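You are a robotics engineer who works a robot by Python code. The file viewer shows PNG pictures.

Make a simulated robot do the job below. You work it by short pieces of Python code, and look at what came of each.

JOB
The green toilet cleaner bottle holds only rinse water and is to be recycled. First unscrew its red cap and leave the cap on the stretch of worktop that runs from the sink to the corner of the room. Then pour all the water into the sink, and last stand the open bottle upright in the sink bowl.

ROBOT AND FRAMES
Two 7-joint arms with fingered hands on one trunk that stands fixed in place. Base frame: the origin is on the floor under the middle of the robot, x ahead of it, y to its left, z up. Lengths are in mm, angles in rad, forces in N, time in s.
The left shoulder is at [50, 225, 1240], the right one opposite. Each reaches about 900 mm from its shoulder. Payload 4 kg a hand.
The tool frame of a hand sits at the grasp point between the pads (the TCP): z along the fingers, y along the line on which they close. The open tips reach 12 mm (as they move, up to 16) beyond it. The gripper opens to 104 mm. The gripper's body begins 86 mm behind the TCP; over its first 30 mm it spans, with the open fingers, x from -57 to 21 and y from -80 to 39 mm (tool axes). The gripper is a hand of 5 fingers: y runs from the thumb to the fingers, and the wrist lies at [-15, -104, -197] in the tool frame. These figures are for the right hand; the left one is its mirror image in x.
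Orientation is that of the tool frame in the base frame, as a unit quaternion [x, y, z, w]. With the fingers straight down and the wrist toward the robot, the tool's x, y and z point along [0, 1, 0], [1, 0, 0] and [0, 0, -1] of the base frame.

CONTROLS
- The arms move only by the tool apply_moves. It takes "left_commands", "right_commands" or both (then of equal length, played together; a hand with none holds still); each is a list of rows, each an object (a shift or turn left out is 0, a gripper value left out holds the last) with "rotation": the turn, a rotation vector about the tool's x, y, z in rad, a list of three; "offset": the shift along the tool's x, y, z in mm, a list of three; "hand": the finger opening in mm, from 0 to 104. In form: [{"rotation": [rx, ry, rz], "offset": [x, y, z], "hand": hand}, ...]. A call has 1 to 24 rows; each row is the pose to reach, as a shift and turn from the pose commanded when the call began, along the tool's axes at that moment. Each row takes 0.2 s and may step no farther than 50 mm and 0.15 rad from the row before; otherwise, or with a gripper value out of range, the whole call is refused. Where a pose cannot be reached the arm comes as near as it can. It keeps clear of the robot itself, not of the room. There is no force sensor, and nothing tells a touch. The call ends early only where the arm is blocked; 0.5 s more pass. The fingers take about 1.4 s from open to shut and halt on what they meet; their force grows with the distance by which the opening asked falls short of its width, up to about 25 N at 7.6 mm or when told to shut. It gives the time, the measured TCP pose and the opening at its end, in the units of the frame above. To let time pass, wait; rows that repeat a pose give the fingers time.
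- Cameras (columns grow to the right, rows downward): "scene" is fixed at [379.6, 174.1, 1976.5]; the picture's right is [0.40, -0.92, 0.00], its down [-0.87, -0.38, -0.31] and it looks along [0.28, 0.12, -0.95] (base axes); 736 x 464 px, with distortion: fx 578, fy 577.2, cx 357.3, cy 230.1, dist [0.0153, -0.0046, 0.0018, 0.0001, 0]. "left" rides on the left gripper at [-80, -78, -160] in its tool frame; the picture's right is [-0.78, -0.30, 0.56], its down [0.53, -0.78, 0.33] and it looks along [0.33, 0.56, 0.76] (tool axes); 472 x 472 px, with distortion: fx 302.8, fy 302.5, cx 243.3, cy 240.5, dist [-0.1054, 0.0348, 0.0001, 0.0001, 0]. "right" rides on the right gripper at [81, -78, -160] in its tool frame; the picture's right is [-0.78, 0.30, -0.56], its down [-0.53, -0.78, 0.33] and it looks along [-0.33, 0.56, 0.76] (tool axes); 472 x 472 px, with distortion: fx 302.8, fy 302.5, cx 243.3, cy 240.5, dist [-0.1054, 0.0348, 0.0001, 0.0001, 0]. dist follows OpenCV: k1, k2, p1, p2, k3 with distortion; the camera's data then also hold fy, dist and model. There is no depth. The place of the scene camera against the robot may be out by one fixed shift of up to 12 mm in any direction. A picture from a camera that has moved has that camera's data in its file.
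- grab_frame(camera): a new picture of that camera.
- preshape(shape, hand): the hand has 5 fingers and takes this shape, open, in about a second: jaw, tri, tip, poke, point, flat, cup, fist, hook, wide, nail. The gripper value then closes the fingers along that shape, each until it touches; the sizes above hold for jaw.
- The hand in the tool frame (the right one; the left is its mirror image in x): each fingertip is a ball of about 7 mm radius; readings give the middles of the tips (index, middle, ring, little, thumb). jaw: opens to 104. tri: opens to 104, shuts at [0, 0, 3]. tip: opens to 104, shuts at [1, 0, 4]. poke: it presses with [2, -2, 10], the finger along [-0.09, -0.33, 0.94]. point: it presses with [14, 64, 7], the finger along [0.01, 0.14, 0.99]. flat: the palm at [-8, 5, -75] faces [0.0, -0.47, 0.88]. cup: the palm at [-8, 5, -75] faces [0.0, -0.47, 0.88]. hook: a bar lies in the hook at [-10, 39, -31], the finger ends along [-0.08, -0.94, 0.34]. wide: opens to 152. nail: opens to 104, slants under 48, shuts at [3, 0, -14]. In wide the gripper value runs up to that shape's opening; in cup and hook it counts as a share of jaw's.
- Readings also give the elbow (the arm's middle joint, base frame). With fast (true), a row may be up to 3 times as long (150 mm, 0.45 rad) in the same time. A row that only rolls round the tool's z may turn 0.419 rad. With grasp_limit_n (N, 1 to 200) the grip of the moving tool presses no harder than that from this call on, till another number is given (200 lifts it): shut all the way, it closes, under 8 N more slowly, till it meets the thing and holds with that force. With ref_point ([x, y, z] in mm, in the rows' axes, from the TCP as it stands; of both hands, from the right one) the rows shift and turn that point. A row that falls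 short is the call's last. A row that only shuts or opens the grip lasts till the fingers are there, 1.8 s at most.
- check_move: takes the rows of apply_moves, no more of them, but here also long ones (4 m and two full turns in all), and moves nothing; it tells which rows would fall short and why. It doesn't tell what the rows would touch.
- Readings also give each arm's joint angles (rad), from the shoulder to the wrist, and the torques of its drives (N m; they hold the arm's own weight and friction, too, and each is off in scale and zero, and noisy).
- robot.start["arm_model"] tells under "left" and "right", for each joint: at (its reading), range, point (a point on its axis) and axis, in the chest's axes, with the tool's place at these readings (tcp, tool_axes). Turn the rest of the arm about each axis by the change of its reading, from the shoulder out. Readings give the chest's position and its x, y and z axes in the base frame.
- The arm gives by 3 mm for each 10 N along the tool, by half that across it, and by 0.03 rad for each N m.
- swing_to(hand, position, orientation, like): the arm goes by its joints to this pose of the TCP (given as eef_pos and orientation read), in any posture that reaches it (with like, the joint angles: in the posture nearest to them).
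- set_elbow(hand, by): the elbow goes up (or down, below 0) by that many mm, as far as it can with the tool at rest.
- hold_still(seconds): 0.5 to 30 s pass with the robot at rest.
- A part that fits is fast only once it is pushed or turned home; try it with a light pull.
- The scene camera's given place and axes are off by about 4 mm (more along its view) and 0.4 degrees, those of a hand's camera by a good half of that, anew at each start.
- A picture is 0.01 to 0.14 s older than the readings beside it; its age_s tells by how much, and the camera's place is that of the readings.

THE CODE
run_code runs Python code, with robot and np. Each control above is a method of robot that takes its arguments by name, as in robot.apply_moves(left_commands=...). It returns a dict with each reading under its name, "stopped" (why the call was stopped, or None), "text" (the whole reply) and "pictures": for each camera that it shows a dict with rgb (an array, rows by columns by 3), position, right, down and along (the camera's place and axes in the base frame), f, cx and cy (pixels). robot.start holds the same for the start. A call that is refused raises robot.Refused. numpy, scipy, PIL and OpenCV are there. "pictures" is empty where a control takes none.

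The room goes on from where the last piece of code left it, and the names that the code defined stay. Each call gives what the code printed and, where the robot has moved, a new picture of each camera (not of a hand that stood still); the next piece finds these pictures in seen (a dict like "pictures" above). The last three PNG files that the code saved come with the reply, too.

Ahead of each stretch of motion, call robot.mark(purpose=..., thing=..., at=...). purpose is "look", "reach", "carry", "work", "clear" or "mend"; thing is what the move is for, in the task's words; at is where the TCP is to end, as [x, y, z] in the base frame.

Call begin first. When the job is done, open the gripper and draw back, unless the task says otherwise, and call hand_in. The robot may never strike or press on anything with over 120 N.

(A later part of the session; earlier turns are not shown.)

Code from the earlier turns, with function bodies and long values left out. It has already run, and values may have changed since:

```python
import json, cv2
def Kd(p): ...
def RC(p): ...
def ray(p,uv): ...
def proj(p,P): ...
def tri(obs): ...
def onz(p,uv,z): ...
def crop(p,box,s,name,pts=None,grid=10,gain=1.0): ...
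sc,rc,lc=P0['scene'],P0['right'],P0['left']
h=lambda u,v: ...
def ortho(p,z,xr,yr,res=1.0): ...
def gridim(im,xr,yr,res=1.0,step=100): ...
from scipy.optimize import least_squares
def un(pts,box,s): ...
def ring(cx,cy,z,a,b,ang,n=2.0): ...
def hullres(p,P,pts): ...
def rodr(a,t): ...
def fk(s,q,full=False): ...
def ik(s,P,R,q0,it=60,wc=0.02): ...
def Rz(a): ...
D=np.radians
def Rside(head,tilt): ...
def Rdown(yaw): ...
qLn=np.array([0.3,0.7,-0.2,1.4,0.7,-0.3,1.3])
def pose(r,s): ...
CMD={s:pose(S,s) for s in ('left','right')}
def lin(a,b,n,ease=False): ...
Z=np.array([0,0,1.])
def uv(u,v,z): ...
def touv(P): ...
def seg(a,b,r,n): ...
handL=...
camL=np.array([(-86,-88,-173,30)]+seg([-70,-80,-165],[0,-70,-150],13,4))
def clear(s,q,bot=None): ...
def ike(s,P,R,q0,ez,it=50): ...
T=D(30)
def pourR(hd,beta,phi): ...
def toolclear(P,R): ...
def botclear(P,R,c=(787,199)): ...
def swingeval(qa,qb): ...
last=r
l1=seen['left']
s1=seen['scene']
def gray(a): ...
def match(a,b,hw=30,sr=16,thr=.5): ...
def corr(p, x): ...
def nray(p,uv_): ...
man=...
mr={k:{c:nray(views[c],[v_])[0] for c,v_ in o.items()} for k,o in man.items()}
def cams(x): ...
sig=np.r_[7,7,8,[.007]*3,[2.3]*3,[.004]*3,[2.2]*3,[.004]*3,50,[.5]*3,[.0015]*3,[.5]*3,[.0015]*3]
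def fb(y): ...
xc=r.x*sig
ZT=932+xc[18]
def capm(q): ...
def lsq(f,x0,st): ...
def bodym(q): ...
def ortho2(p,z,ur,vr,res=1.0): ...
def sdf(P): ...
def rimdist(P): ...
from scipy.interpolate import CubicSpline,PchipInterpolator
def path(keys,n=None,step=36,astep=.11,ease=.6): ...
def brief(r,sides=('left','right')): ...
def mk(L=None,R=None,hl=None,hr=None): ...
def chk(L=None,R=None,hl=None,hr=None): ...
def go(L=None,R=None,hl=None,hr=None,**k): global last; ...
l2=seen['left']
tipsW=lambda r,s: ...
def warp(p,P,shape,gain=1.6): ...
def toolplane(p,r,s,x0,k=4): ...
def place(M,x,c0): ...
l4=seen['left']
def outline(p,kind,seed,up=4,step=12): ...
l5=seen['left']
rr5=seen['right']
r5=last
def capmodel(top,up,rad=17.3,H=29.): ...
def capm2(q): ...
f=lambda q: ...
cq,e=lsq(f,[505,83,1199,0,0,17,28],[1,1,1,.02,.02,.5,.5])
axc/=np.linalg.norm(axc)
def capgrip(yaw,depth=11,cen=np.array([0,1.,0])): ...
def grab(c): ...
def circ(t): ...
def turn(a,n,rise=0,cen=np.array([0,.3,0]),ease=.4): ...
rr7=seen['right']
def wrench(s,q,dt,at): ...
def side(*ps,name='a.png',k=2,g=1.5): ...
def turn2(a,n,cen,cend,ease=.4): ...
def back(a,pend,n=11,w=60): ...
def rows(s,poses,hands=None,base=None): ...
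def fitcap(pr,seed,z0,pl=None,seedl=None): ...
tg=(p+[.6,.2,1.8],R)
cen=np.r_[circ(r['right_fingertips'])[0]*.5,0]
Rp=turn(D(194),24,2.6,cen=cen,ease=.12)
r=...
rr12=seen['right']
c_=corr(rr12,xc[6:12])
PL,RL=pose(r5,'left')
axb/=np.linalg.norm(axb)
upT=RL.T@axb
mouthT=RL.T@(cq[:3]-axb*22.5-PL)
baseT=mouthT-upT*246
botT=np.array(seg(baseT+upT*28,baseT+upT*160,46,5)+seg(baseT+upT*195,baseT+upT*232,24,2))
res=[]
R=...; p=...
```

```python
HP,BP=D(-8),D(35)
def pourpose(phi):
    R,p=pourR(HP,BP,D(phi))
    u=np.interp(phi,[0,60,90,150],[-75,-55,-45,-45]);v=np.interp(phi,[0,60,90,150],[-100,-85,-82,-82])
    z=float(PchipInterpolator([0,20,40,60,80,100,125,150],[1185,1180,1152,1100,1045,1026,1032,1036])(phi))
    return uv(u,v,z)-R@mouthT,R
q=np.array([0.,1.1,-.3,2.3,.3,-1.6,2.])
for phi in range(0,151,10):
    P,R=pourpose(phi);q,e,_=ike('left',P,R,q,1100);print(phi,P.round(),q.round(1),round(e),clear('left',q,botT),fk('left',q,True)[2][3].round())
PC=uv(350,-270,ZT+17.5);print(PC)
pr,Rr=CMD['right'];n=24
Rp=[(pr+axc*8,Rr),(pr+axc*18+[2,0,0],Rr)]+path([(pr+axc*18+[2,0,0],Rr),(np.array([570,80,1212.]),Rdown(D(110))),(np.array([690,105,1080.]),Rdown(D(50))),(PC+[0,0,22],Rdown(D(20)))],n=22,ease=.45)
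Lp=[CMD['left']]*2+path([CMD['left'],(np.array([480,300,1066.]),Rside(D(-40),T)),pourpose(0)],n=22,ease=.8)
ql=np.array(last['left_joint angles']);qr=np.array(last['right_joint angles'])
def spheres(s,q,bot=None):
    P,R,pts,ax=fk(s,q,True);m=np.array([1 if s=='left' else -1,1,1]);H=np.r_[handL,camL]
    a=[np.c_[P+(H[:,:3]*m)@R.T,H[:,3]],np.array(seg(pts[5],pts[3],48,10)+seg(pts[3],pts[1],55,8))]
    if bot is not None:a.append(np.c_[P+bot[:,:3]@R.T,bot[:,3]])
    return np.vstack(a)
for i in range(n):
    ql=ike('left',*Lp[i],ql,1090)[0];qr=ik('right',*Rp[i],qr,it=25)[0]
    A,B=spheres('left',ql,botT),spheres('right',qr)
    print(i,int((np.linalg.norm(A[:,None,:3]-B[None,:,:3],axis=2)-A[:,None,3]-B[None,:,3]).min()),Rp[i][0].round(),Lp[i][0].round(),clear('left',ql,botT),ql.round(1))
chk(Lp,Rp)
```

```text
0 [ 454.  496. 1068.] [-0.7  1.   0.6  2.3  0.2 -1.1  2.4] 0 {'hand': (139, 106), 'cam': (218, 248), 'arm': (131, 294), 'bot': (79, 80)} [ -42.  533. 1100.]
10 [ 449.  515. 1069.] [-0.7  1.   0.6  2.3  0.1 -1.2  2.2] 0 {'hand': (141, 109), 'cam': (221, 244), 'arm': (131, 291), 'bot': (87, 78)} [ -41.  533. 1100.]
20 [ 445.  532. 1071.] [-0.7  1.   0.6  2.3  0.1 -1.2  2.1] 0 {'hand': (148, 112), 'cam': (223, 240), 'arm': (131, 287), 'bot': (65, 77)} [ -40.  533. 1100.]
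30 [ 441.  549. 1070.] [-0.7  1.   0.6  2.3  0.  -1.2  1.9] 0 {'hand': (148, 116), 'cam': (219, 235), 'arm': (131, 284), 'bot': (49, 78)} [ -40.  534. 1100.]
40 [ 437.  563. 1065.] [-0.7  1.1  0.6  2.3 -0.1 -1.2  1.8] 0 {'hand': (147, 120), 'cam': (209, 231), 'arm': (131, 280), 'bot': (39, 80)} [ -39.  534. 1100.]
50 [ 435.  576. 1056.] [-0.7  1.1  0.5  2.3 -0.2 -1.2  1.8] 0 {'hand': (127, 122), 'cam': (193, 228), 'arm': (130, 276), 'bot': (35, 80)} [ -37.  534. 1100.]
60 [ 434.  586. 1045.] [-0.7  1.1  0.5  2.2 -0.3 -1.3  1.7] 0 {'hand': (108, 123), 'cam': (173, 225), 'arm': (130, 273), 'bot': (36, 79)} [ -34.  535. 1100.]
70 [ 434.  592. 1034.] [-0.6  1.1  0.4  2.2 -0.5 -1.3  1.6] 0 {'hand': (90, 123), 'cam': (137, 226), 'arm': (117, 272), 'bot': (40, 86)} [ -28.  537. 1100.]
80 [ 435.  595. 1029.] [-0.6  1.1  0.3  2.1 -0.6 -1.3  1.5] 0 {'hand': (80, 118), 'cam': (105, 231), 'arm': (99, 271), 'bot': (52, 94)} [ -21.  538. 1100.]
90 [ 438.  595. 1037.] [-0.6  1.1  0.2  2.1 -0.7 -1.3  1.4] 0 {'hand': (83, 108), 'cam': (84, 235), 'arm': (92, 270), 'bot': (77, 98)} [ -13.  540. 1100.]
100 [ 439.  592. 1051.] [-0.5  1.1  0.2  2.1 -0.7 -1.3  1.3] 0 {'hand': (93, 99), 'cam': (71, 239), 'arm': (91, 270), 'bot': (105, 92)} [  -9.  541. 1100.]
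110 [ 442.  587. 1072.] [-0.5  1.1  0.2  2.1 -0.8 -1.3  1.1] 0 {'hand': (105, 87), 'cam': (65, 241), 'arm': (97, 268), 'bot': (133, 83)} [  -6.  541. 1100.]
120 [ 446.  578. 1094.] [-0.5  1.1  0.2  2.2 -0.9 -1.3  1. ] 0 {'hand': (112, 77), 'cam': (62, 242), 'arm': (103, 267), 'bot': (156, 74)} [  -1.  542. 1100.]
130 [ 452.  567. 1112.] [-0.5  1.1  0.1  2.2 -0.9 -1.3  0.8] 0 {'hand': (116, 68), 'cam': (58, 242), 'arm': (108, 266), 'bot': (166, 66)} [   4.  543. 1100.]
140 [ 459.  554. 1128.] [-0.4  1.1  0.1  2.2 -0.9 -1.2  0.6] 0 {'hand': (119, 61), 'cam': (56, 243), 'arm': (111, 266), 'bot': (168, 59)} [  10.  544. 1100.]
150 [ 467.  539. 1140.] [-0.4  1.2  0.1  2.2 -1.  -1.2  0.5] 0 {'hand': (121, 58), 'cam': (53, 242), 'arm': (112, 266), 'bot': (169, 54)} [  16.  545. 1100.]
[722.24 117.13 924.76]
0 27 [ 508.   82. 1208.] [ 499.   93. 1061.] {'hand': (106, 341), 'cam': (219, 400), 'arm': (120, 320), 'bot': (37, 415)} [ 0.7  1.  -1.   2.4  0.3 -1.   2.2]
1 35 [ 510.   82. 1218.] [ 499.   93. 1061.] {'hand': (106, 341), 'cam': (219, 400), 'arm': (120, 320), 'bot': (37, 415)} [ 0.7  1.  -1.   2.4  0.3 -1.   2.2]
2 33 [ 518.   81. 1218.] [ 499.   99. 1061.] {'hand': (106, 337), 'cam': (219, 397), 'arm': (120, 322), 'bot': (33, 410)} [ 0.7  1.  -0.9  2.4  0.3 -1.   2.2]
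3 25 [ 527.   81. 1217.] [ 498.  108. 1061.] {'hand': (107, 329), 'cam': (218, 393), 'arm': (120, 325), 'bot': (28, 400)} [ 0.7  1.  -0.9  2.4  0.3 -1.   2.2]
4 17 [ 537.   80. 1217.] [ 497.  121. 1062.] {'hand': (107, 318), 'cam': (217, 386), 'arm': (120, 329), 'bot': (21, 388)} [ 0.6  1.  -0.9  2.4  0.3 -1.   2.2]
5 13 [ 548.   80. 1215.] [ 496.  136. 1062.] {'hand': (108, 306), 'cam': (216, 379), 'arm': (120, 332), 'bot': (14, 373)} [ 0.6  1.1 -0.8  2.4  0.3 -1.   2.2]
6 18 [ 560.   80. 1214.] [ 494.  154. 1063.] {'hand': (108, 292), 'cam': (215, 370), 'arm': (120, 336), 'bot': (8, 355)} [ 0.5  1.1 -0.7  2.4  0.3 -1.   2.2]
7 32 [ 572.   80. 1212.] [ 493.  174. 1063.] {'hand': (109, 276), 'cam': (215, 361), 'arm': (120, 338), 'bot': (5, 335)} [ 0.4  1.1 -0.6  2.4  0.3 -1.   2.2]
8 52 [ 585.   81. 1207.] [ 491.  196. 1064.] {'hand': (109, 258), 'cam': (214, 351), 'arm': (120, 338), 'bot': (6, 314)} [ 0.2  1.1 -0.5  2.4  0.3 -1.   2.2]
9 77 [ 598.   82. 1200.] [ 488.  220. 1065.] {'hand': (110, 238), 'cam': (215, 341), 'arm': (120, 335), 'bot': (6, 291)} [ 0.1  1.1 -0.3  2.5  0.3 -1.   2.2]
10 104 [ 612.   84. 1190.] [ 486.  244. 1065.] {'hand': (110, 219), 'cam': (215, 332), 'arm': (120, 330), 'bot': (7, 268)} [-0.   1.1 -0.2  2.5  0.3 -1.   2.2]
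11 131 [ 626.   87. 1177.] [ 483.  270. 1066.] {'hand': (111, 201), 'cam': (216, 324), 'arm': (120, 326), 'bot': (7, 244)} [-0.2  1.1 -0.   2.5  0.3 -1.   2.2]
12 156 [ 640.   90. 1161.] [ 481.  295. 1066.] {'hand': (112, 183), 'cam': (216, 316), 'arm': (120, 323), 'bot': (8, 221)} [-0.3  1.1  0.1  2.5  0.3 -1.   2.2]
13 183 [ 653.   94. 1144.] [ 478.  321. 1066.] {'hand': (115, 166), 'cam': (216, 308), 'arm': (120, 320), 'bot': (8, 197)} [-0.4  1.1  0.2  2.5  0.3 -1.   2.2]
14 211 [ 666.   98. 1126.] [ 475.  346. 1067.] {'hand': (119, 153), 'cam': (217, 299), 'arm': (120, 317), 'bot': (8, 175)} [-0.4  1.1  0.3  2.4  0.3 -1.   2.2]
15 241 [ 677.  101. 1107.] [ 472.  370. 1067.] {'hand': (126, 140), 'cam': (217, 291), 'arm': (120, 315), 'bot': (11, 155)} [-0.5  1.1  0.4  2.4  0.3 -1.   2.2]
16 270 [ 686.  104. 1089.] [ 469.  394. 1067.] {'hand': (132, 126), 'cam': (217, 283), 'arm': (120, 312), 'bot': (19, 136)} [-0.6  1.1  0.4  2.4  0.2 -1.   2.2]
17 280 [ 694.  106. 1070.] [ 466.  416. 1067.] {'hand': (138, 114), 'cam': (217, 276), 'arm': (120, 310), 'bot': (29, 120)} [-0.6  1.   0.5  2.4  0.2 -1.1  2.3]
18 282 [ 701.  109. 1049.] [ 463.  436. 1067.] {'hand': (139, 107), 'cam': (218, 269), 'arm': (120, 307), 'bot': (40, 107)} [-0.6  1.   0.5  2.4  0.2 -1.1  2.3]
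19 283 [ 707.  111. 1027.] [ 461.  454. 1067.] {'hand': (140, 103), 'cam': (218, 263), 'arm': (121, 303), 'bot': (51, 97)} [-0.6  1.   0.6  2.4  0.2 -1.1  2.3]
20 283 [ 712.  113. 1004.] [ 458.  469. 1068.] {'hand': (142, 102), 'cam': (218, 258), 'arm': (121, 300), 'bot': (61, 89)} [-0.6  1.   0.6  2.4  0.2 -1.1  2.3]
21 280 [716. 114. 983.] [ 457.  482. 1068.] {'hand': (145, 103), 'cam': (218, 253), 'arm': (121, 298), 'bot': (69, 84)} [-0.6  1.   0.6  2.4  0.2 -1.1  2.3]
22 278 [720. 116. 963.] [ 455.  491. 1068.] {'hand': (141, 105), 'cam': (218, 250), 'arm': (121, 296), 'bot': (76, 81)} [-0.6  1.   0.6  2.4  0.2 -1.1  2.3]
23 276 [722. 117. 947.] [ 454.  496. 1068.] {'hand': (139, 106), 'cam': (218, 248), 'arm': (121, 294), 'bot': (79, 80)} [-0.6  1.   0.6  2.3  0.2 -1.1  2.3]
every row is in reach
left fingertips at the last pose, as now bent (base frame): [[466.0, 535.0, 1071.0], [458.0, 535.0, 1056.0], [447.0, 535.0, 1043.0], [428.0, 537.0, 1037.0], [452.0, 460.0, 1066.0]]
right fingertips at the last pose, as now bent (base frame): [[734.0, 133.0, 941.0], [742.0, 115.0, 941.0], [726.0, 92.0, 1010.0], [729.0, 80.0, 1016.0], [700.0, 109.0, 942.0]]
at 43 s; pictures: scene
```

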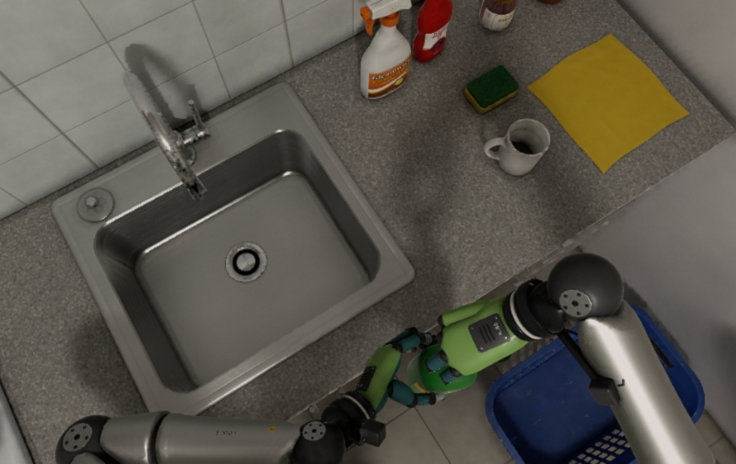

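```python
Lp=[CMD['left']]*2+path([CMD['left'],(np.array([512,300,1073.]),Rside(D(-40),T)),pourpose(0)],n=22,ease=.8)
robot.mark(purpose='carry',thing='red cap',at=PC.round().tolist())
if chk(Lp,Rp): r=go(Lp,Rp);r13=r
```

```text
every row is in reach
left fingertips at the last pose, as now bent (base frame): [[466.0, 535.0, 1071.0], [458.0, 535.0, 1056.0], [447.0, 535.0, 1043.0], [428.0, 537.0, 1037.0], [452.0, 460.0, 1066.0]]
right fingertips at the last pose, as now bent (base frame): [[734.0, 133.0, 941.0], [742.0, 115.0, 941.0], [726.0, 92.0, 1010.0], [729.0, 80.0, 1016.0], [700.0, 109.0, 942.0]]
t 48.5 stopped None
left [455.1, 497.0, 1066.5] [0.059, 0.864, -0.035, 0.499] w 56.1 
  q [1.031, 1.812, -1.443, 2.344, 0.082, -1.058, 3.018] tq [3.52, 8.16, 8.79, 0.64, -1.06, -0.3, -0.1] elbow [-2.5, 570.4, 1275.9] 
  tips [[-4.4, 40.5, 3.0], [10.6, 39.0, 3.6], [27.4, 37.1, 0.8], [42.2, 36.1, -11.5], [0.1, -36.8, 3.1]]
right [719.3, 113.8, 943.8] [0.572, 0.82, 0.0, -0.002] w 21.7 
  q [1.445, -0.122, -1.684, 0.693, 1.203, -0.855, 0.632] tq [21.84, -0.66, 6.39, 0.03, -0.59, 0.6, -0.05] elbow [395.4, -163.1, 1197.1] 
  tips [[9.7, 18.7, 3.8], [-8.9, 18.9, 3.7], [-25.0, -3.2, -64.7], [-37.1, -4.7, -71.6], [1.3, -23.0, 2.9]]
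["left joints allow a turn about the tool's z of: [1.222, -0.698]", "right joints allow a turn about the tool's z of: [0.524, -0.524]"]
at 48 s; pictures: scene, right, left
```

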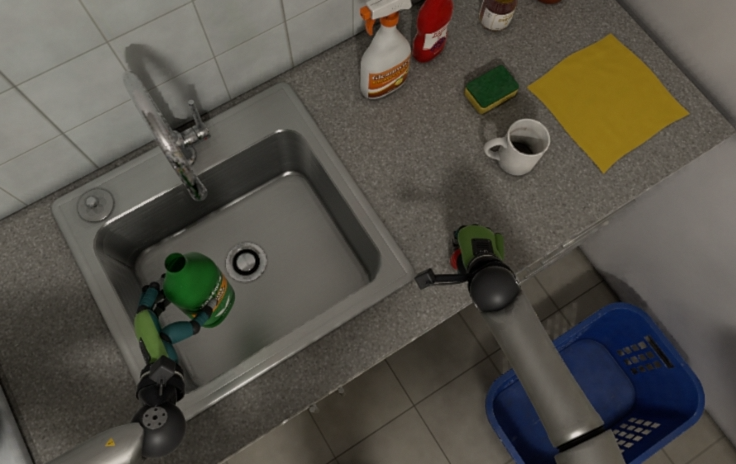

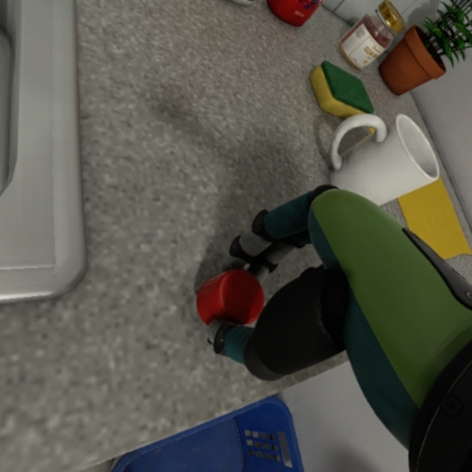

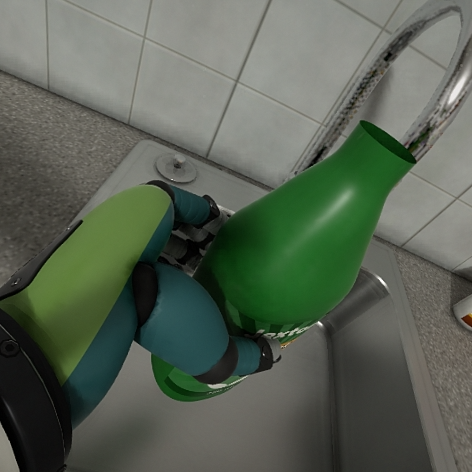

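```python
rr13=seen['right'];l13=seen['left'];s13=seen['scene']
VW={'sc':(s13,'s'),'sc1':(s1,'s'),'rc':(rc,'r'),'lc':(lc,'l'),'l1':(l1,'l'),'l2':(l2,'l'),'l4':(l4,'l'),'l5':(l5,'l'),'r7':(rr7,'r'),'r13':(rr13,'r'),'r5':(rr5,'r')}
sl={'s':slice(0,6),'r':slice(6,12),'l':slice(12,18)}
xr=(450,1300);yr=(-300,600)
CV={k:corr(p,xc[sl[t]]) for k,(p,t) in VW.items()}
def orthoB(p,z):
    g=cv2.cvtColor(ortho(p,z,xr,yr),cv2.COLOR_RGB2GRAY).astype(np.float32);return cv2.GaussianBlur(g,(0,0),1.5)-cv2.GaussianBlur(g,(0,0),6)
OR={k:orthoB(p,ZT) for k,p in CV.items()}
def match(a,b,hw=24,sr=8,thr=.8,st=30):
    out=[]
    for i in range(hw+sr,OR[a].shape[0]-hw-sr,st):
        for j in range(hw+sr,OR[a].shape[1]-hw-sr,st):
            P=np.array([xr[1]-i,yr[1]-j,ZT]);u,v,_=touv(P)[0]
            if not(-320<v<240) or (abs(u)<300 and v>-285):continue
            t=OR[a][i-hw:i+hw+1,j-hw:j+hw+1];w=OR[b][i-hw-sr:i+hw+sr+1,j-hw-sr:j+hw+sr+1]
            if t.std()<.3 or w.std()<.3 or t.std()>4.5 or w.std()>5:continue
            c=cv2.matchTemplate(w,t,cv2.TM_CCOEFF_NORMED);y,x=np.unravel_index(c.argmax(),c.shape)
            if c.max()<thr or min(x,y)==0 or max(x,y)==2*sr:continue
            sx=.5*(c[y,x-1]-c[y,x+1])/(c[y,x-1]-2*c[y,x]+c[y,x+1]);sy=.5*(c[y-1,x]-c[y+1,x])/(c[y-1,x]-2*c[y,x]+c[y+1,x])
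            out.append((P,P-np.array([y+sy-sr,x+sx-sr,0]),c.max()))
    return out
pairs2={}
for a,b in [('sc1',k) for k in ('rc','lc','l1','l2','l4','r7','r13','r5')]+[('sc','r13'),('sc','l5'),('r13','r7'),('r13','rc'),('r13','l2'),('r13','l4'),('l1','l2'),('l2','l4')]:
    L=match(a,b)
    if len(L)>2:
        print(a,b,len(L),np.mean([m[1]-m[0] for m in L],0))
        pairs2[a,b]=(nray(CV[a],proj(CV[a],[m[0] for m in L])),nray(CV[b],proj(CV[b],[m[1] for m in L])))
names=[k for k in VW if VW[k][1]!='s']
sig2=np.r_[sig[:19],np.tile([.5]*3+[.0018]*3,len(names))]
def cams2(x):
    return {k:corr(p,x[sl[t]]+(x[19+6*names.index(k):25+6*names.index(k)] if t!='s' else 0)) for k,(p,t) in VW.items()}
def fb2(y):
    x=y*sig2;C_=cams2(x);z=ZT+x[18];res=[y]
    for (a,b),(ra,rb) in pairs2.items():
        def hit(c,r_):
            v=r_@RC(c);return c['position']+v*((z-c['position'][2])/v[:,2])[:,None]
        res.append((hit(C_[a],ra)-hit(C_[b],rb))[:,:2].ravel()/.7)
    for k,o in mr.items():
        A=np.zeros((3,3));b_=np.zeros(3);L=[]
        for c,r_ in o.items():
            v=RC(C_[c]).T@r_;v/=np.linalg.norm(v);M=np.eye(3)-np.outer(v,v);A+=M;b_+=M@C_[c]['position'];L.append((M,C_[c]['position']))
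        P=np.linalg.solve(A,b_);res+= [M@(P-o_)/1.0 for M,o_ in L]
    return np.concatenate(res)
y0=np.zeros(len(sig2));y0[:18]=xc[:18]/sig2[:18]
rb_=least_squares(fb2,y0,loss='soft_l1');x2=rb_.x*sig2;cov=np.linalg.inv(rb_.jac.T@rb_.jac)
print(rb_.x[:19].round(1),np.sqrt((rb_.fun[len(y0):]**2).mean()),'z',ZT+x2[18],'+-',np.sqrt(cov[18,18])*50)
C2=cams2(x2)
for k,o in man.items():print(k,tri([(C2[c],v_) for c,v_ in o.items()]))
```

```text
sc1 rc 70 [0.03 0.04 0.  ]
sc1 lc 55 [-0.22 -0.21  0.  ]
sc1 l1 121 [ 0.26 -0.27  0.  ]
sc1 l2 55 [0.33 1.3  0.  ]
sc1 l4 41 [0.89 0.99 0.  ]
sc1 r7 94 [ 1.26 -0.8   0.  ]
sc1 r13 39 [2.07 0.69 0.  ]
sc1 r5 54 [ 3.02 -1.77  0.  ]
sc r13 65 [1.7  0.55 0.  ]
sc l5 55 [6.65 0.46 0.  ]
r13 r7 51 [ 0.05 -0.25  0.  ]
r13 rc 10 [-0.5  -0.61  0.  ]
r13 l2 21 [-1.92 -0.14  0.  ]
l1 l2 60 [0.2  1.08 0.  ]
l2 l4 31 [ 0.83 -0.56  0.  ]
[ 0.  -0.1 -0.4 -0.7  0.2  0.2  1.1 -0.2  1.1  1.2 -0.  -0.4  1.2  1.8 -1.2 -0.5  1.3  0.5  0.1] 0.7095558592676383 z 910.3197291727907 +- 1.3998233156699542
drain (array([587.18, 535.81, 740.5 ]), [1.8, 1.9, 2.0])
captop (array([ 801.7 ,  199.18, 1177.5 ]), [0.6, 0.9, 0.7])
lab1 (array([ 758.55,  211.67, 1026.63]), [0.3, 0.3, 0.3])
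lab2 (array([759.3 , 212.07, 990.86]), [0.1, 0.6, 0.5])
lever (array([ 761.85,  669.39, 1062.28]), [0.6, 1.3, 1.0])
at 48 s; pictures: none, as the robot has not moved
```

```python
ZT=910.3;xc=x2[:19].copy()
p,R=CMD['right']
robot.mark(purpose='carry',thing='red cap',at=[719,114,927])
Rp=[(p-Z*k,R) for k in (7,12.5,15.5,17)]
r=go(None,Rp);rr14=None
```

```text
t 49.5 stopped None
right [720.9, 116.8, 929.3] [0.575, 0.818, 0.0, -0.002] w 21.7 
  q [1.417, -0.145, -1.688, 0.651, 1.187, -0.834, 0.632] tq [20.76, -1.31, 6.58, -0.36, -0.47, 0.57, -0.04] elbow [389.4, -154.7, 1187.1] 
  tips [[9.7, 18.7, 3.8], [-8.9, 18.9, 3.7], [-25.0, -3.2, -64.7], [-37.1, -4.7, -71.6], [1.3, -23.0, 2.9]]
["right joints allow a turn about the tool's z of: [0.524, -0.524]"]
at 50 s; pictures: scene, right
```

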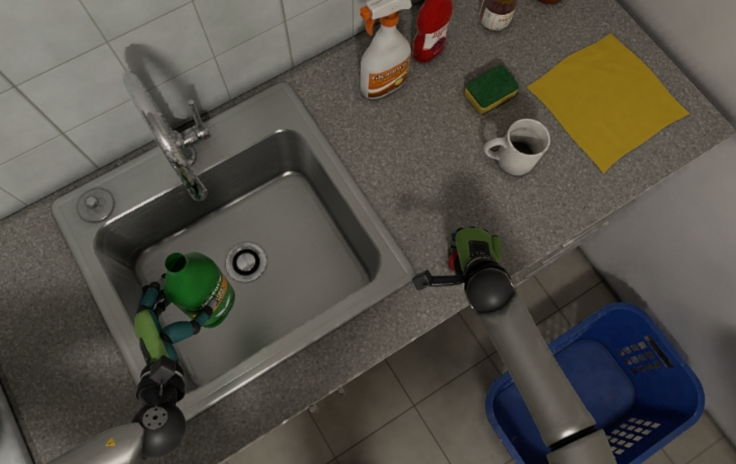

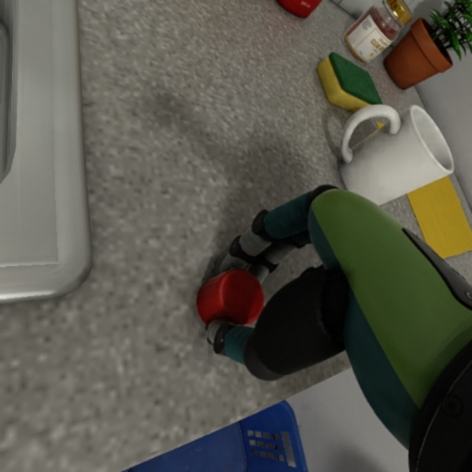

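```python
p,R=CMD['right'];p2=p-Z*2.2
r=go(None,[(p2,R),(p2,R),(p2,R)],None,[None,None,62])
robot.mark(purpose='clear',thing='red cap',at=[590,-80,1130])
Rp=path([(p2,R),(p2+[-2,-1,50],R),(np.array([670,40,1070.]),R),(np.array([590,-80,1130.]),Rdown(D(15)))],n=10,ease=.7)
r=go(None,Rp,None,np.linspace(62,85,10));r15=r
```

```text
t 51.8 stopped None
right [721.3, 116.1, 926.1] [0.575, 0.818, 0.0, -0.002] w 62.2 
  q [1.412, -0.147, -1.688, 0.646, 1.185, -0.831, 0.63] tq [21.51, -1.15, 6.4, -0.4, -0.48, 0.54, -0.05] elbow [391.1, -154.9, 1182.1] 
  tips [[9.1, 38.0, 4.2], [-9.5, 38.0, 3.8], [-24.9, -7.3, -55.7], [-36.5, -7.9, -62.7], [0.1, -39.2, 3.5]]
["right joints allow a turn about the tool's z of: [0.524, -0.524]"]
t 54.3 stopped None
right [588.3, -79.8, 1128.2] [0.608, 0.794, 0.0, 0.0] w 85.2 
  q [1.759, 0.627, -1.569, 1.772, 1.229, -1.25, 0.953] tq [17.62, -0.96, 10.08, -1.78, -0.69, 0.27, -0.11] elbow [339.8, -412.7, 1299.5] 
  tips [[9.1, 49.6, 4.0], [-8.1, 48.9, 3.9], [-25.2, -7.5, -54.5], [-36.5, -7.9, -62.7], [0.3, -51.4, 3.0]]
["right joints allow a turn about the tool's z of: [2.618, -2.443]"]
at 54 s; pictures: scene, right
```

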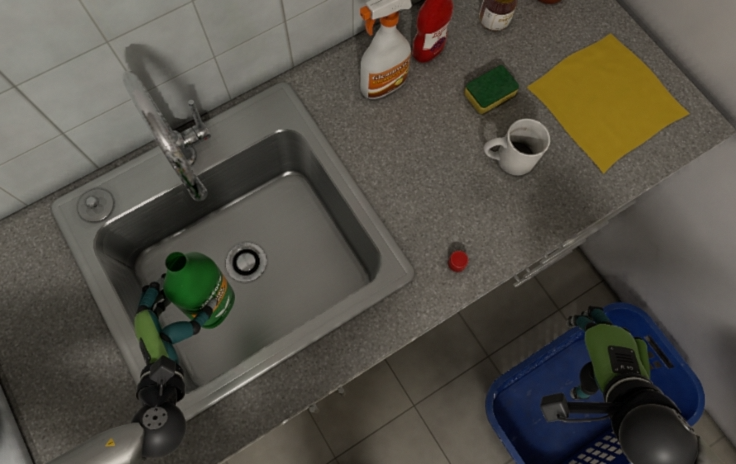

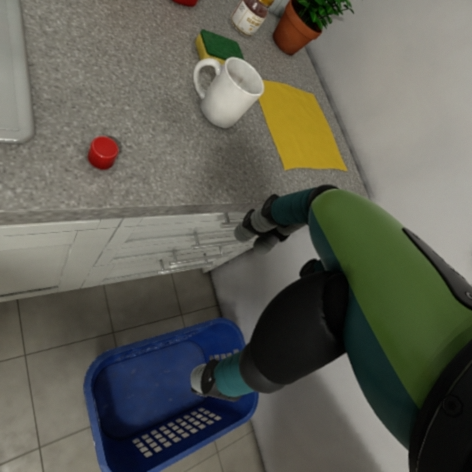

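```python
l15=grab('left');s15=seen['scene'];O=np.array([587.2,535.8,0])
c15=corr(l15,xc[12:18]);cs=corr(s15,xc[:6]);PL,RL=pose(r15,'left')
def botmodel(base,up,hd,n=2.7):
    up=up/np.linalg.norm(up);a=np.array([np.cos(hd),np.sin(hd),0]);a-=up*(a@up);a/=np.linalg.norm(a);Rb=np.c_[a,np.cross(up,a),up]
    M=np.r_[ring(0,0,0,40,30.3,0,n),ring(0,0,4,43,33.3,0,n),ring(0,0,165,43,33.3,0,n)];N=ring(0,0,246,13.5,13.5,0)
    return base+M@Rb.T,base+N@Rb.T
Mb,Nb=botmodel(PL+RL@baseT,RL@upT,HP)
crop(l15,(130,100,450,420),3,'a.png',gain=1.8,pts=proj(c15,np.r_[Mb,Nb]));crop(s15,(135,235,255,345),8,'b.png',gain=1.5,pts=proj(cs,np.r_[Mb,Nb]))
q=np.array(r15['left_joint angles'])
for phi in range(0,151,15):
    P,R=pourpose(phi);q,e,_=ike('left',P,R,q,1270);print(phi,q.round(1),round(e),clear('left',q,botT),fk('left',q,True)[2][3].round())
chk([pourpose(a) for a in np.linspace(6,145,24)])
```

```text
0 [ 1.1  1.8 -1.5  2.4  0.1 -1.1  3. ] 1 {'hand': (136, 107), 'cam': (215, 250), 'arm': (188, 296), 'bot': (78, 82)} [  -7.  569. 1267.]
15 [ 1.1  1.8 -1.5  2.3  0.1 -1.2  2.7] 0 {'hand': (141, 111), 'cam': (219, 244), 'arm': (192, 291), 'bot': (74, 79)} [  -9.  569. 1270.]
30 [ 1.1  1.8 -1.5  2.3  0.  -1.2  2.5] 0 {'hand': (146, 117), 'cam': (216, 238), 'arm': (188, 286), 'bot': (47, 79)} [  -6.  569. 1270.]
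45 [ 1.   1.8 -1.4  2.3 -0.1 -1.3  2.4] 0 {'hand': (135, 121), 'cam': (199, 232), 'arm': (169, 280), 'bot': (34, 83)} [   7.  571. 1270.]
60 [ 0.7  1.7 -1.3  2.2 -0.2 -1.4  2.3] 0 {'hand': (105, 123), 'cam': (170, 228), 'arm': (138, 275), 'bot': (33, 81)} [  32.  573. 1270.]
75 [-0.1  1.7 -0.6  2.2 -0.3 -1.6  2.2] 0 {'hand': (81, 121), 'cam': (116, 231), 'arm': (103, 274), 'bot': (41, 92)} [  68.  573. 1270.]
90 [-0.5  1.7 -0.2  2.1 -0.4 -1.7  2. ] 0 {'hand': (80, 109), 'cam': (81, 237), 'arm': (89, 272), 'bot': (74, 98)} [  92.  571. 1270.]
105 [-0.6  1.7 -0.1  2.1 -0.5 -1.7  1.7] 0 {'hand': (99, 93), 'cam': (64, 243), 'arm': (91, 271), 'bot': (116, 88)} [  97.  570. 1270.]
120 [-0.6  1.7 -0.1  2.2 -0.6 -1.7  1.4] 0 {'hand': (109, 78), 'cam': (59, 244), 'arm': (100, 269), 'bot': (153, 74)} [  96.  570. 1270.]
135 [-0.7  1.7 -0.   2.2 -0.7 -1.7  1.1] 0 {'hand': (115, 66), 'cam': (54, 245), 'arm': (107, 268), 'bot': (165, 63)} [ 101.  570. 1270.]
150 [-0.8  1.7  0.1  2.2 -0.7 -1.7  0.9] 0 {'hand': (118, 60), 'cam': (50, 245), 'arm': (109, 268), 'bot': (167, 55)} [ 109.  569. 1270.]
every row is in reach
left fingertips at the last pose, as now bent (base frame): [[498.0, 534.0, 1149.0], [489.0, 535.0, 1163.0], [478.0, 533.0, 1176.0], [467.0, 523.0, 1186.0], [432.0, 559.0, 1117.0]]
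at 54 s; pictures: scene, a.png, b.png
```

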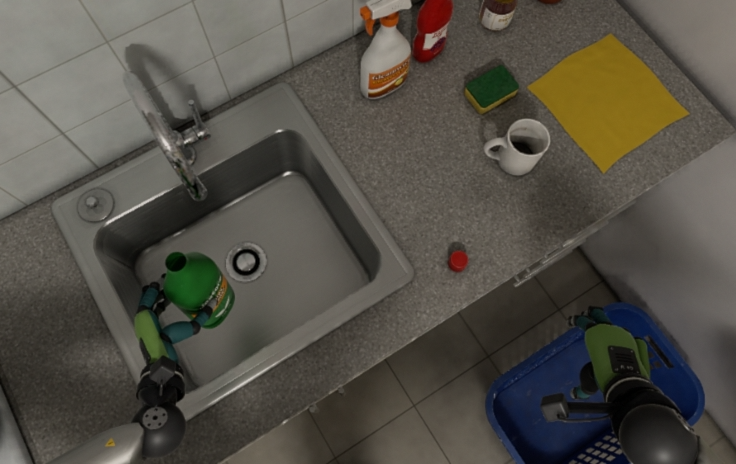

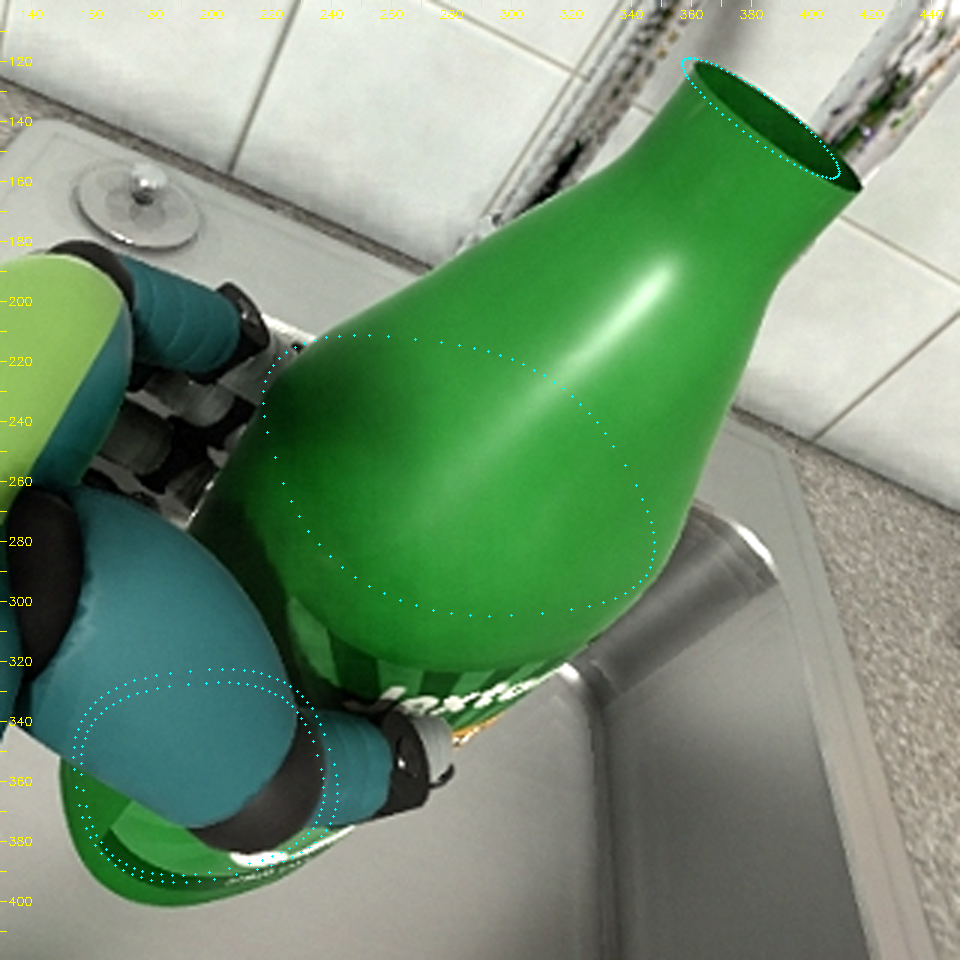

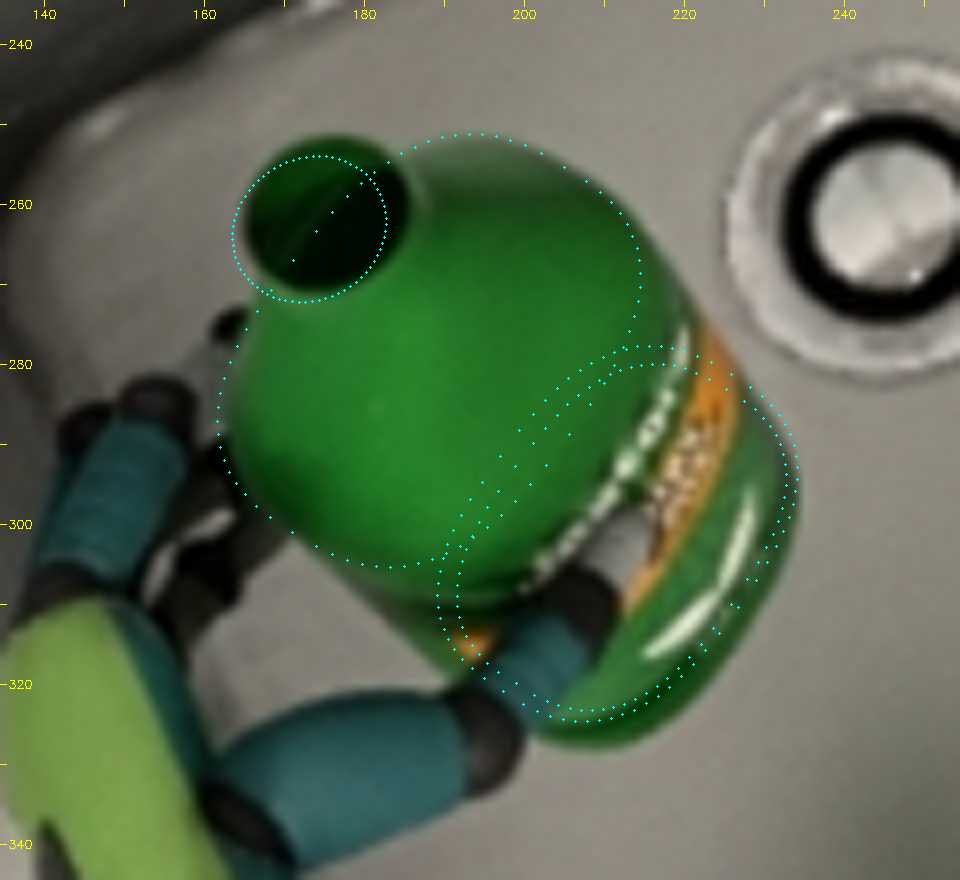

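```python
l15_b=un([(61,760),(72,830),(115,888),(170,907),(240,893),(310,858),(600,632),(660,575),(688,505),(320,338),(270,385),(190,530)],(130,100),3)
l15_n=un([(697,62),(740,75),(800,120),(850,168),(862,190),(810,175),(750,135),(705,92)],(130,100),3)
s15_b=un([(450,131),(530,145),(600,185),(700,310),(775,420),(800,480),(790,560),(740,655),(680,725),(610,752),(545,742),(430,662),(300,548),(240,475),(228,420)],(135,235),8)
s15_n=un([(335,135),(385,155),(412,205),(385,268),(320,292),(265,270),(243,220),(275,158)],(135,235),8)
def fitbot(c,lb,ln,cs_,sb,sn,PL,RL,hd0):
    def mdl(x):
        up=RL@upT+np.array([x[3],x[4],0]);up/=np.linalg.norm(up);mid=PL+RL@(baseT+upT*129)+x[:3];return mid-up*129,up,hd0+x[5]
    def f(x):
        B,N=botmodel(*mdl(x));return np.r_[np.array(hullres(c,B,lb))*.7,np.array(hullres(c,N,ln))*.7,hullres(cs_,B,sb),hullres(cs_,N,sn)]
    x,e=lsq(f,np.zeros(6),[1,1,1,.01,.01,.02]);return mdl(x),x,e
(b_,up_,h_),x,e=fitbot(c15,l15_b,l15_n,cs,s15_b,s15_n,PL,RL,HP);print(x,e,'tilt',np.degrees(up_[:2]),'base',b_)
upT=RL.T@up_;baseT=RL.T@(b_-PL);mouthT=baseT+246*upT;print(upT,baseT,mouthT)
def pourpose(phi):
    R,p=pourR(HP+D(9)*np.interp(phi,[0,15,70],[0,0,1]),D(15),D(phi))
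    u=np.interp(phi,[0,60,90,150],[-75,-50,-48,-48]);v=np.interp(phi,[0,60,90,150],[-100,-80,-72,-72])
    z=float(PchipInterpolator([0,20,40,60,80,100,125,150],[1185,1178,1150,1105,1066,1054,1052,1050])(phi))
    return uv(u,v,z)-R@mouthT,R
off0=CMD['left'][0]-pourpose(0)[0];print(off0)
pp=lambda a:(pourpose(a)[0]+off0*max(0,1-a/40),pourpose(a)[1])
q=np.array(r15['left_joint angles'])
for phi in range(0,151,15):
    P,R=pp(phi);q,e,_=ike('left',P,R,q,1270);print(phi,P.round(),q.round(1),round(e),clear('left',q,botT),round(np.degrees(np.arccos((R@upT)[2]))))
chk([pp(a) for a in np.linspace(6,145,24)])
```

```text
[-0.53 -2.99  0.35  0.03  0.01  0.02] 1.0165151157950212 tilt [3.3  0.81] base [459.23 494.86 938.41]
[-0.89  0.02 -0.45] [108.72  -1.37  67.66] [-110.77    3.63  -43.29]
[4.12 1.21 0.18]
0 [ 454.  496. 1068.] [ 1.1  1.8 -1.5  2.3  0.1 -1.1  3. ] 1 {'hand': (136, 106), 'cam': (215, 248), 'arm': (188, 294), 'bot': (81, 80)} 3
15 [ 457.  527. 1067.] [ 1.   1.8 -1.5  2.3 -0.1 -1.1  2.9] 0 {'hand': (141, 102), 'cam': (203, 244), 'arm': (171, 286), 'bot': (84, 70)} 15
30 [ 458.  554. 1066.] [ 0.8  1.7 -1.4  2.2 -0.2 -1.3  2.8] 0 {'hand': (147, 106), 'cam': (186, 238), 'arm': (148, 277), 'bot': (60, 65)} 30
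45 [ 457.  576. 1058.] [ 0.4  1.7 -1.   2.2 -0.4 -1.4  2.7] 0 {'hand': (123, 110), 'cam': (160, 232), 'arm': (115, 271), 'bot': (45, 66)} 45
60 [ 457.  593. 1047.] [-0.4  1.7 -0.3  2.1 -0.5 -1.6  2.6] 0 {'hand': (86, 112), 'cam': (130, 225), 'arm': (78, 268), 'bot': (43, 72)} 60
75 [ 455.  606. 1043.] [-0.8  1.8 -0.1  2.  -0.6 -1.7  2.5] 0 {'hand': (56, 112), 'cam': (85, 229), 'arm': (48, 273), 'bot': (59, 78)} 75
90 [ 457.  612. 1059.] [-0.8  1.8 -0.1  1.9 -0.7 -1.8  2.4] 0 {'hand': (48, 102), 'cam': (57, 232), 'arm': (40, 272), 'bot': (100, 75)} 90
105 [ 458.  608. 1085.] [-0.7  1.7 -0.2  1.9 -0.9 -1.7  2.1] 0 {'hand': (53, 91), 'cam': (45, 235), 'arm': (45, 271), 'bot': (145, 67)} 105
120 [ 461.  596. 1112.] [-0.3  1.7 -0.5  1.9 -1.1 -1.6  1.9] 0 {'hand': (65, 80), 'cam': (42, 236), 'arm': (57, 268), 'bot': (173, 58)} 120
135 [ 467.  578. 1135.] [ 0.1  1.7 -0.9  2.  -1.2 -1.5  1.7] 0 {'hand': (79, 71), 'cam': (46, 235), 'arm': (71, 265), 'bot': (184, 50)} 135
150 [ 473.  555. 1152.] [ 0.5  1.7 -1.2  2.  -1.4 -1.4  1.5] 0 {'hand': (94, 71), 'cam': (55, 233), 'arm': (86, 262), 'bot': (183, 46)} 150
every row is in reach
left fingertips at the last pose, as now bent (base frame): [[495.0, 537.0, 1167.0], [486.0, 541.0, 1179.0], [472.0, 544.0, 1190.0], [456.0, 540.0, 1197.0], [456.0, 591.0, 1128.0]]
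at 54 s; pictures: scene
```

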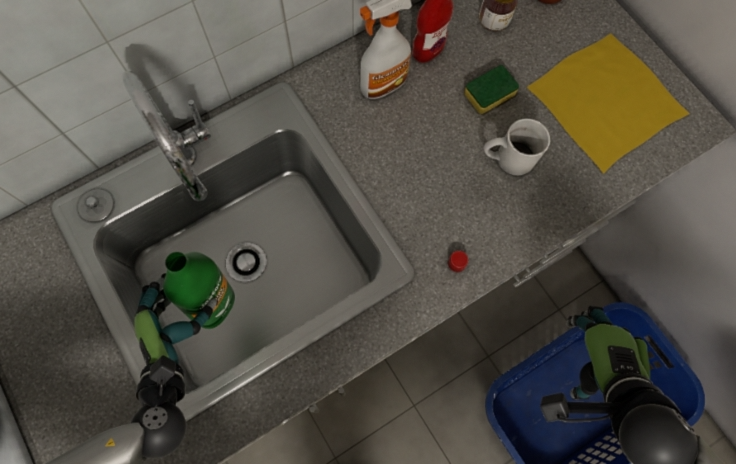

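```python
robot.mark(purpose='work',thing='water in the green toilet cleaner bottle',at=pp(140)[0].round().tolist())
u=np.arange(1,17)/16;ang=82*(.45*u+.55*u*u*(3-2*u))
r=go([pp(a) for a in ang]);r16=r
```

```text
t 58.0 stopped None
left [455.3, 609.0, 1048.6] [0.31, 0.742, 0.55, 0.225] w 55.7 
  q [0.778, 1.566, -1.548, 1.963, -0.789, -1.606, 2.297] tq [5.97, 13.75, 7.79, 0.81, -0.94, -0.9, -0.06] elbow [65.9, 577.1, 1224.0] 
  tips [[-6.2, 39.3, 3.6], [10.6, 39.0, 3.6], [26.9, 36.7, 0.4], [42.2, 36.1, -11.5], [-0.2, -36.8, 2.9]]
["left joints allow a turn about the tool's z of: [2.793, -1.047]"]
at 58 s; pictures: scene, left
```

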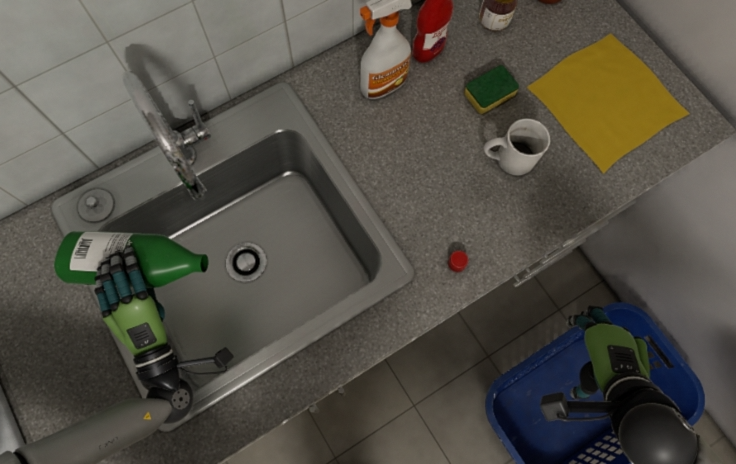

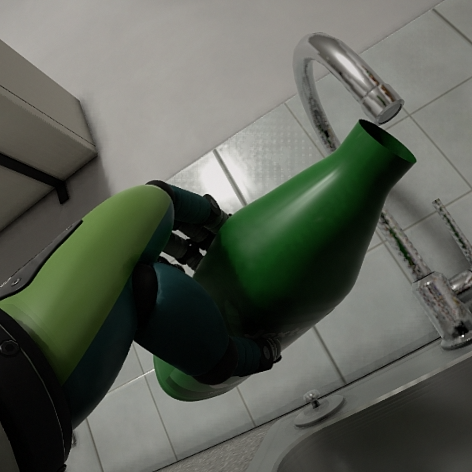

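```python
r=go([pp(a) for a in np.linspace(82,102,11)[1:]]);r17=r
la=grab('left');sa=grab('scene');side(la,name='a.png');crop(sa,(100,180,360,400),4,'b.png',gain=1.5)
```

```text
t 60.4 stopped None
left [457.5, 608.9, 1078.0] [0.37, 0.65, 0.65, 0.134] w 55.0 
  q [0.763, 1.59, -1.539, 1.93, -0.984, -1.583, 2.053] tq [5.91, 13.77, 7.76, 0.76, -0.79, -0.92, 0.02] elbow [57.0, 576.5, 1229.2] 
  tips [[-6.2, 39.3, 3.6], [10.5, 37.8, 3.6], [26.9, 36.7, 0.4], [43.2, 32.7, -11.9], [-0.1, -36.9, 2.9]]
["left joints allow a turn about the tool's z of: [2.618, -5.76]"]
at 62 s; pictures: scene, left, a.png, b.png
```

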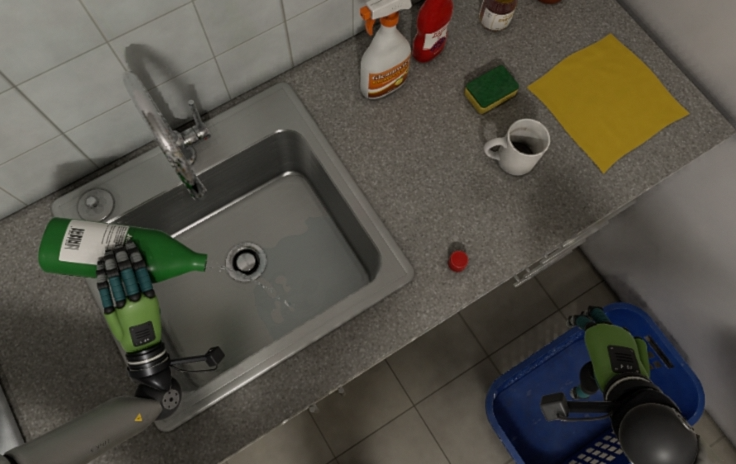

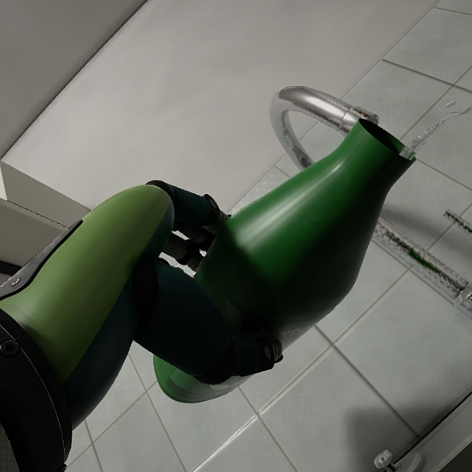

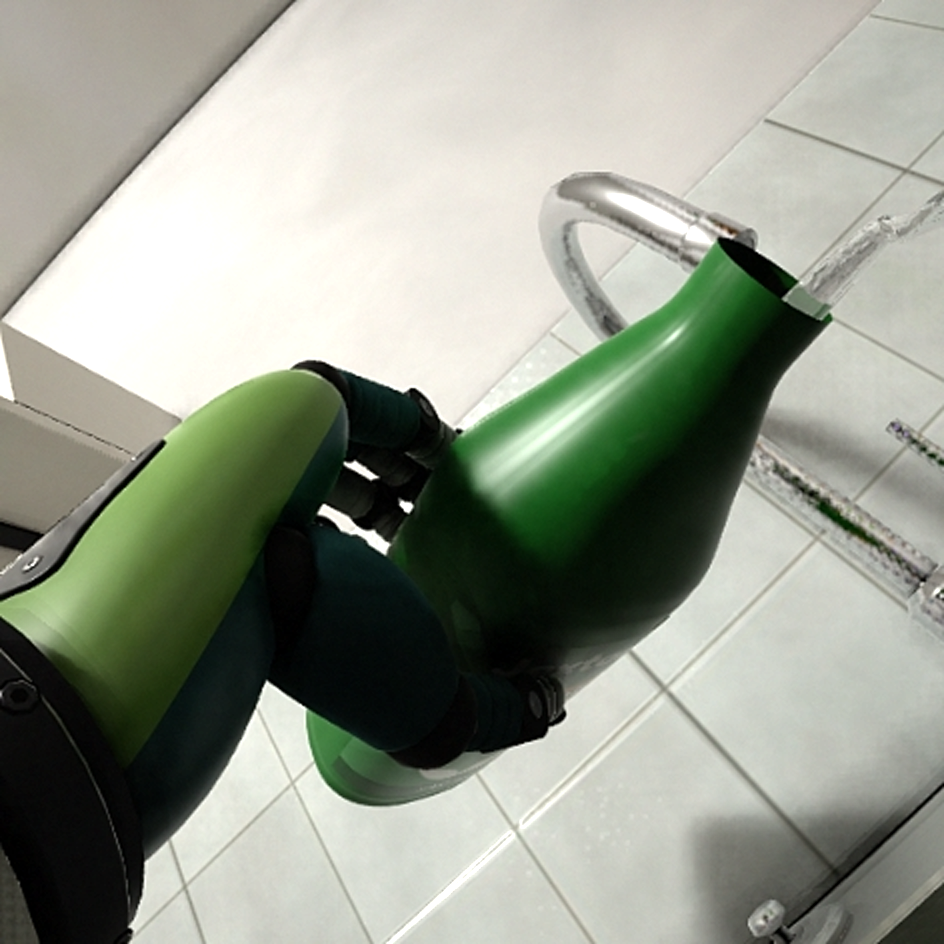

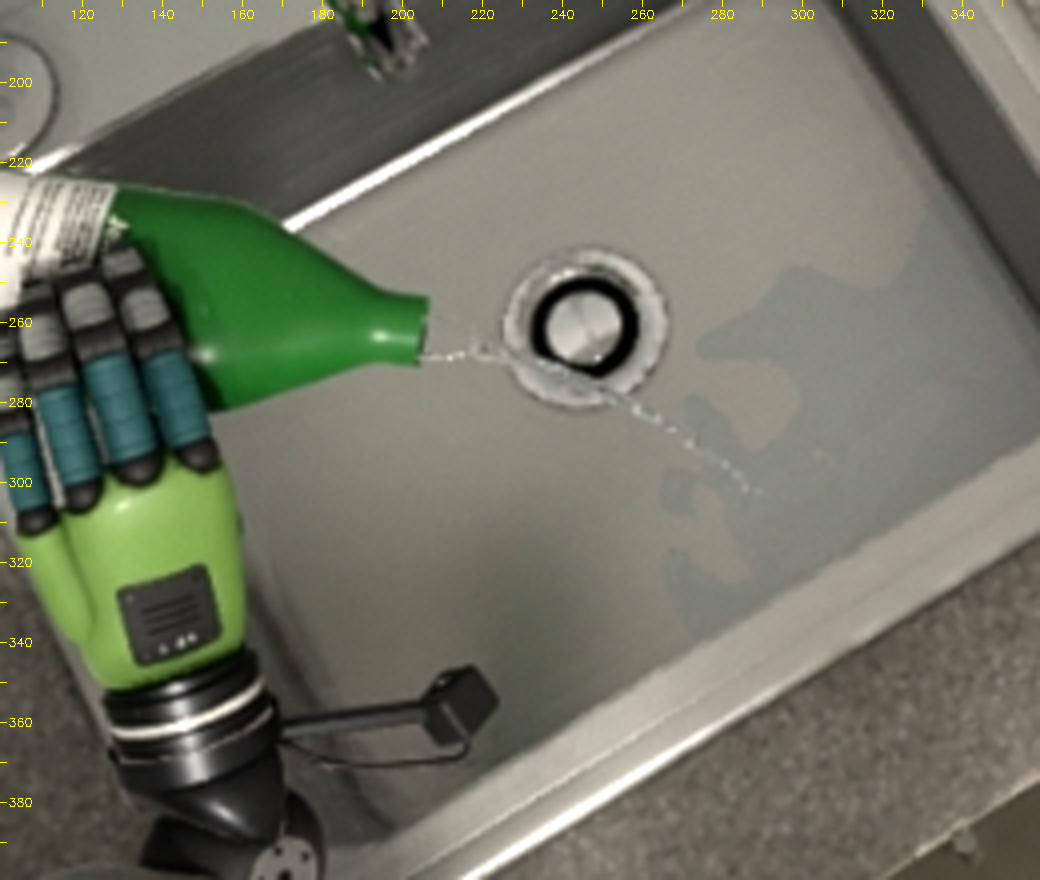

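```python
r=go([pp(a) for a in np.r_[np.linspace(102,120,14)[1:],np.linspace(120,145,12)[1:]]]);r18=r
la=grab('left');sa=grab('scene');side(la,name='a.png');crop(sa,(40,150,440,440),3,'b.png',gain=1.5)
```

```text
t 71.8 stopped None
left [471.0, 563.4, 1146.9] [0.458, 0.387, 0.797, -0.071] w 55.0 
  q [0.747, 1.689, -1.459, 1.963, -1.358, -1.361, 1.503] tq [4.64, 12.48, 7.81, 0.48, -0.45, -0.88, 0.03] elbow [37.7, 576.7, 1258.0] 
  tips [[-6.2, 39.3, 3.6], [10.5, 37.8, 3.6], [26.9, 36.7, 0.4], [43.2, 32.7, -11.9], [-0.1, -36.9, 2.9]]
["left joints allow a turn about the tool's z of: [3.491, -5.934]"]
at 72 s; pictures: scene, left, a.png, b.png
```

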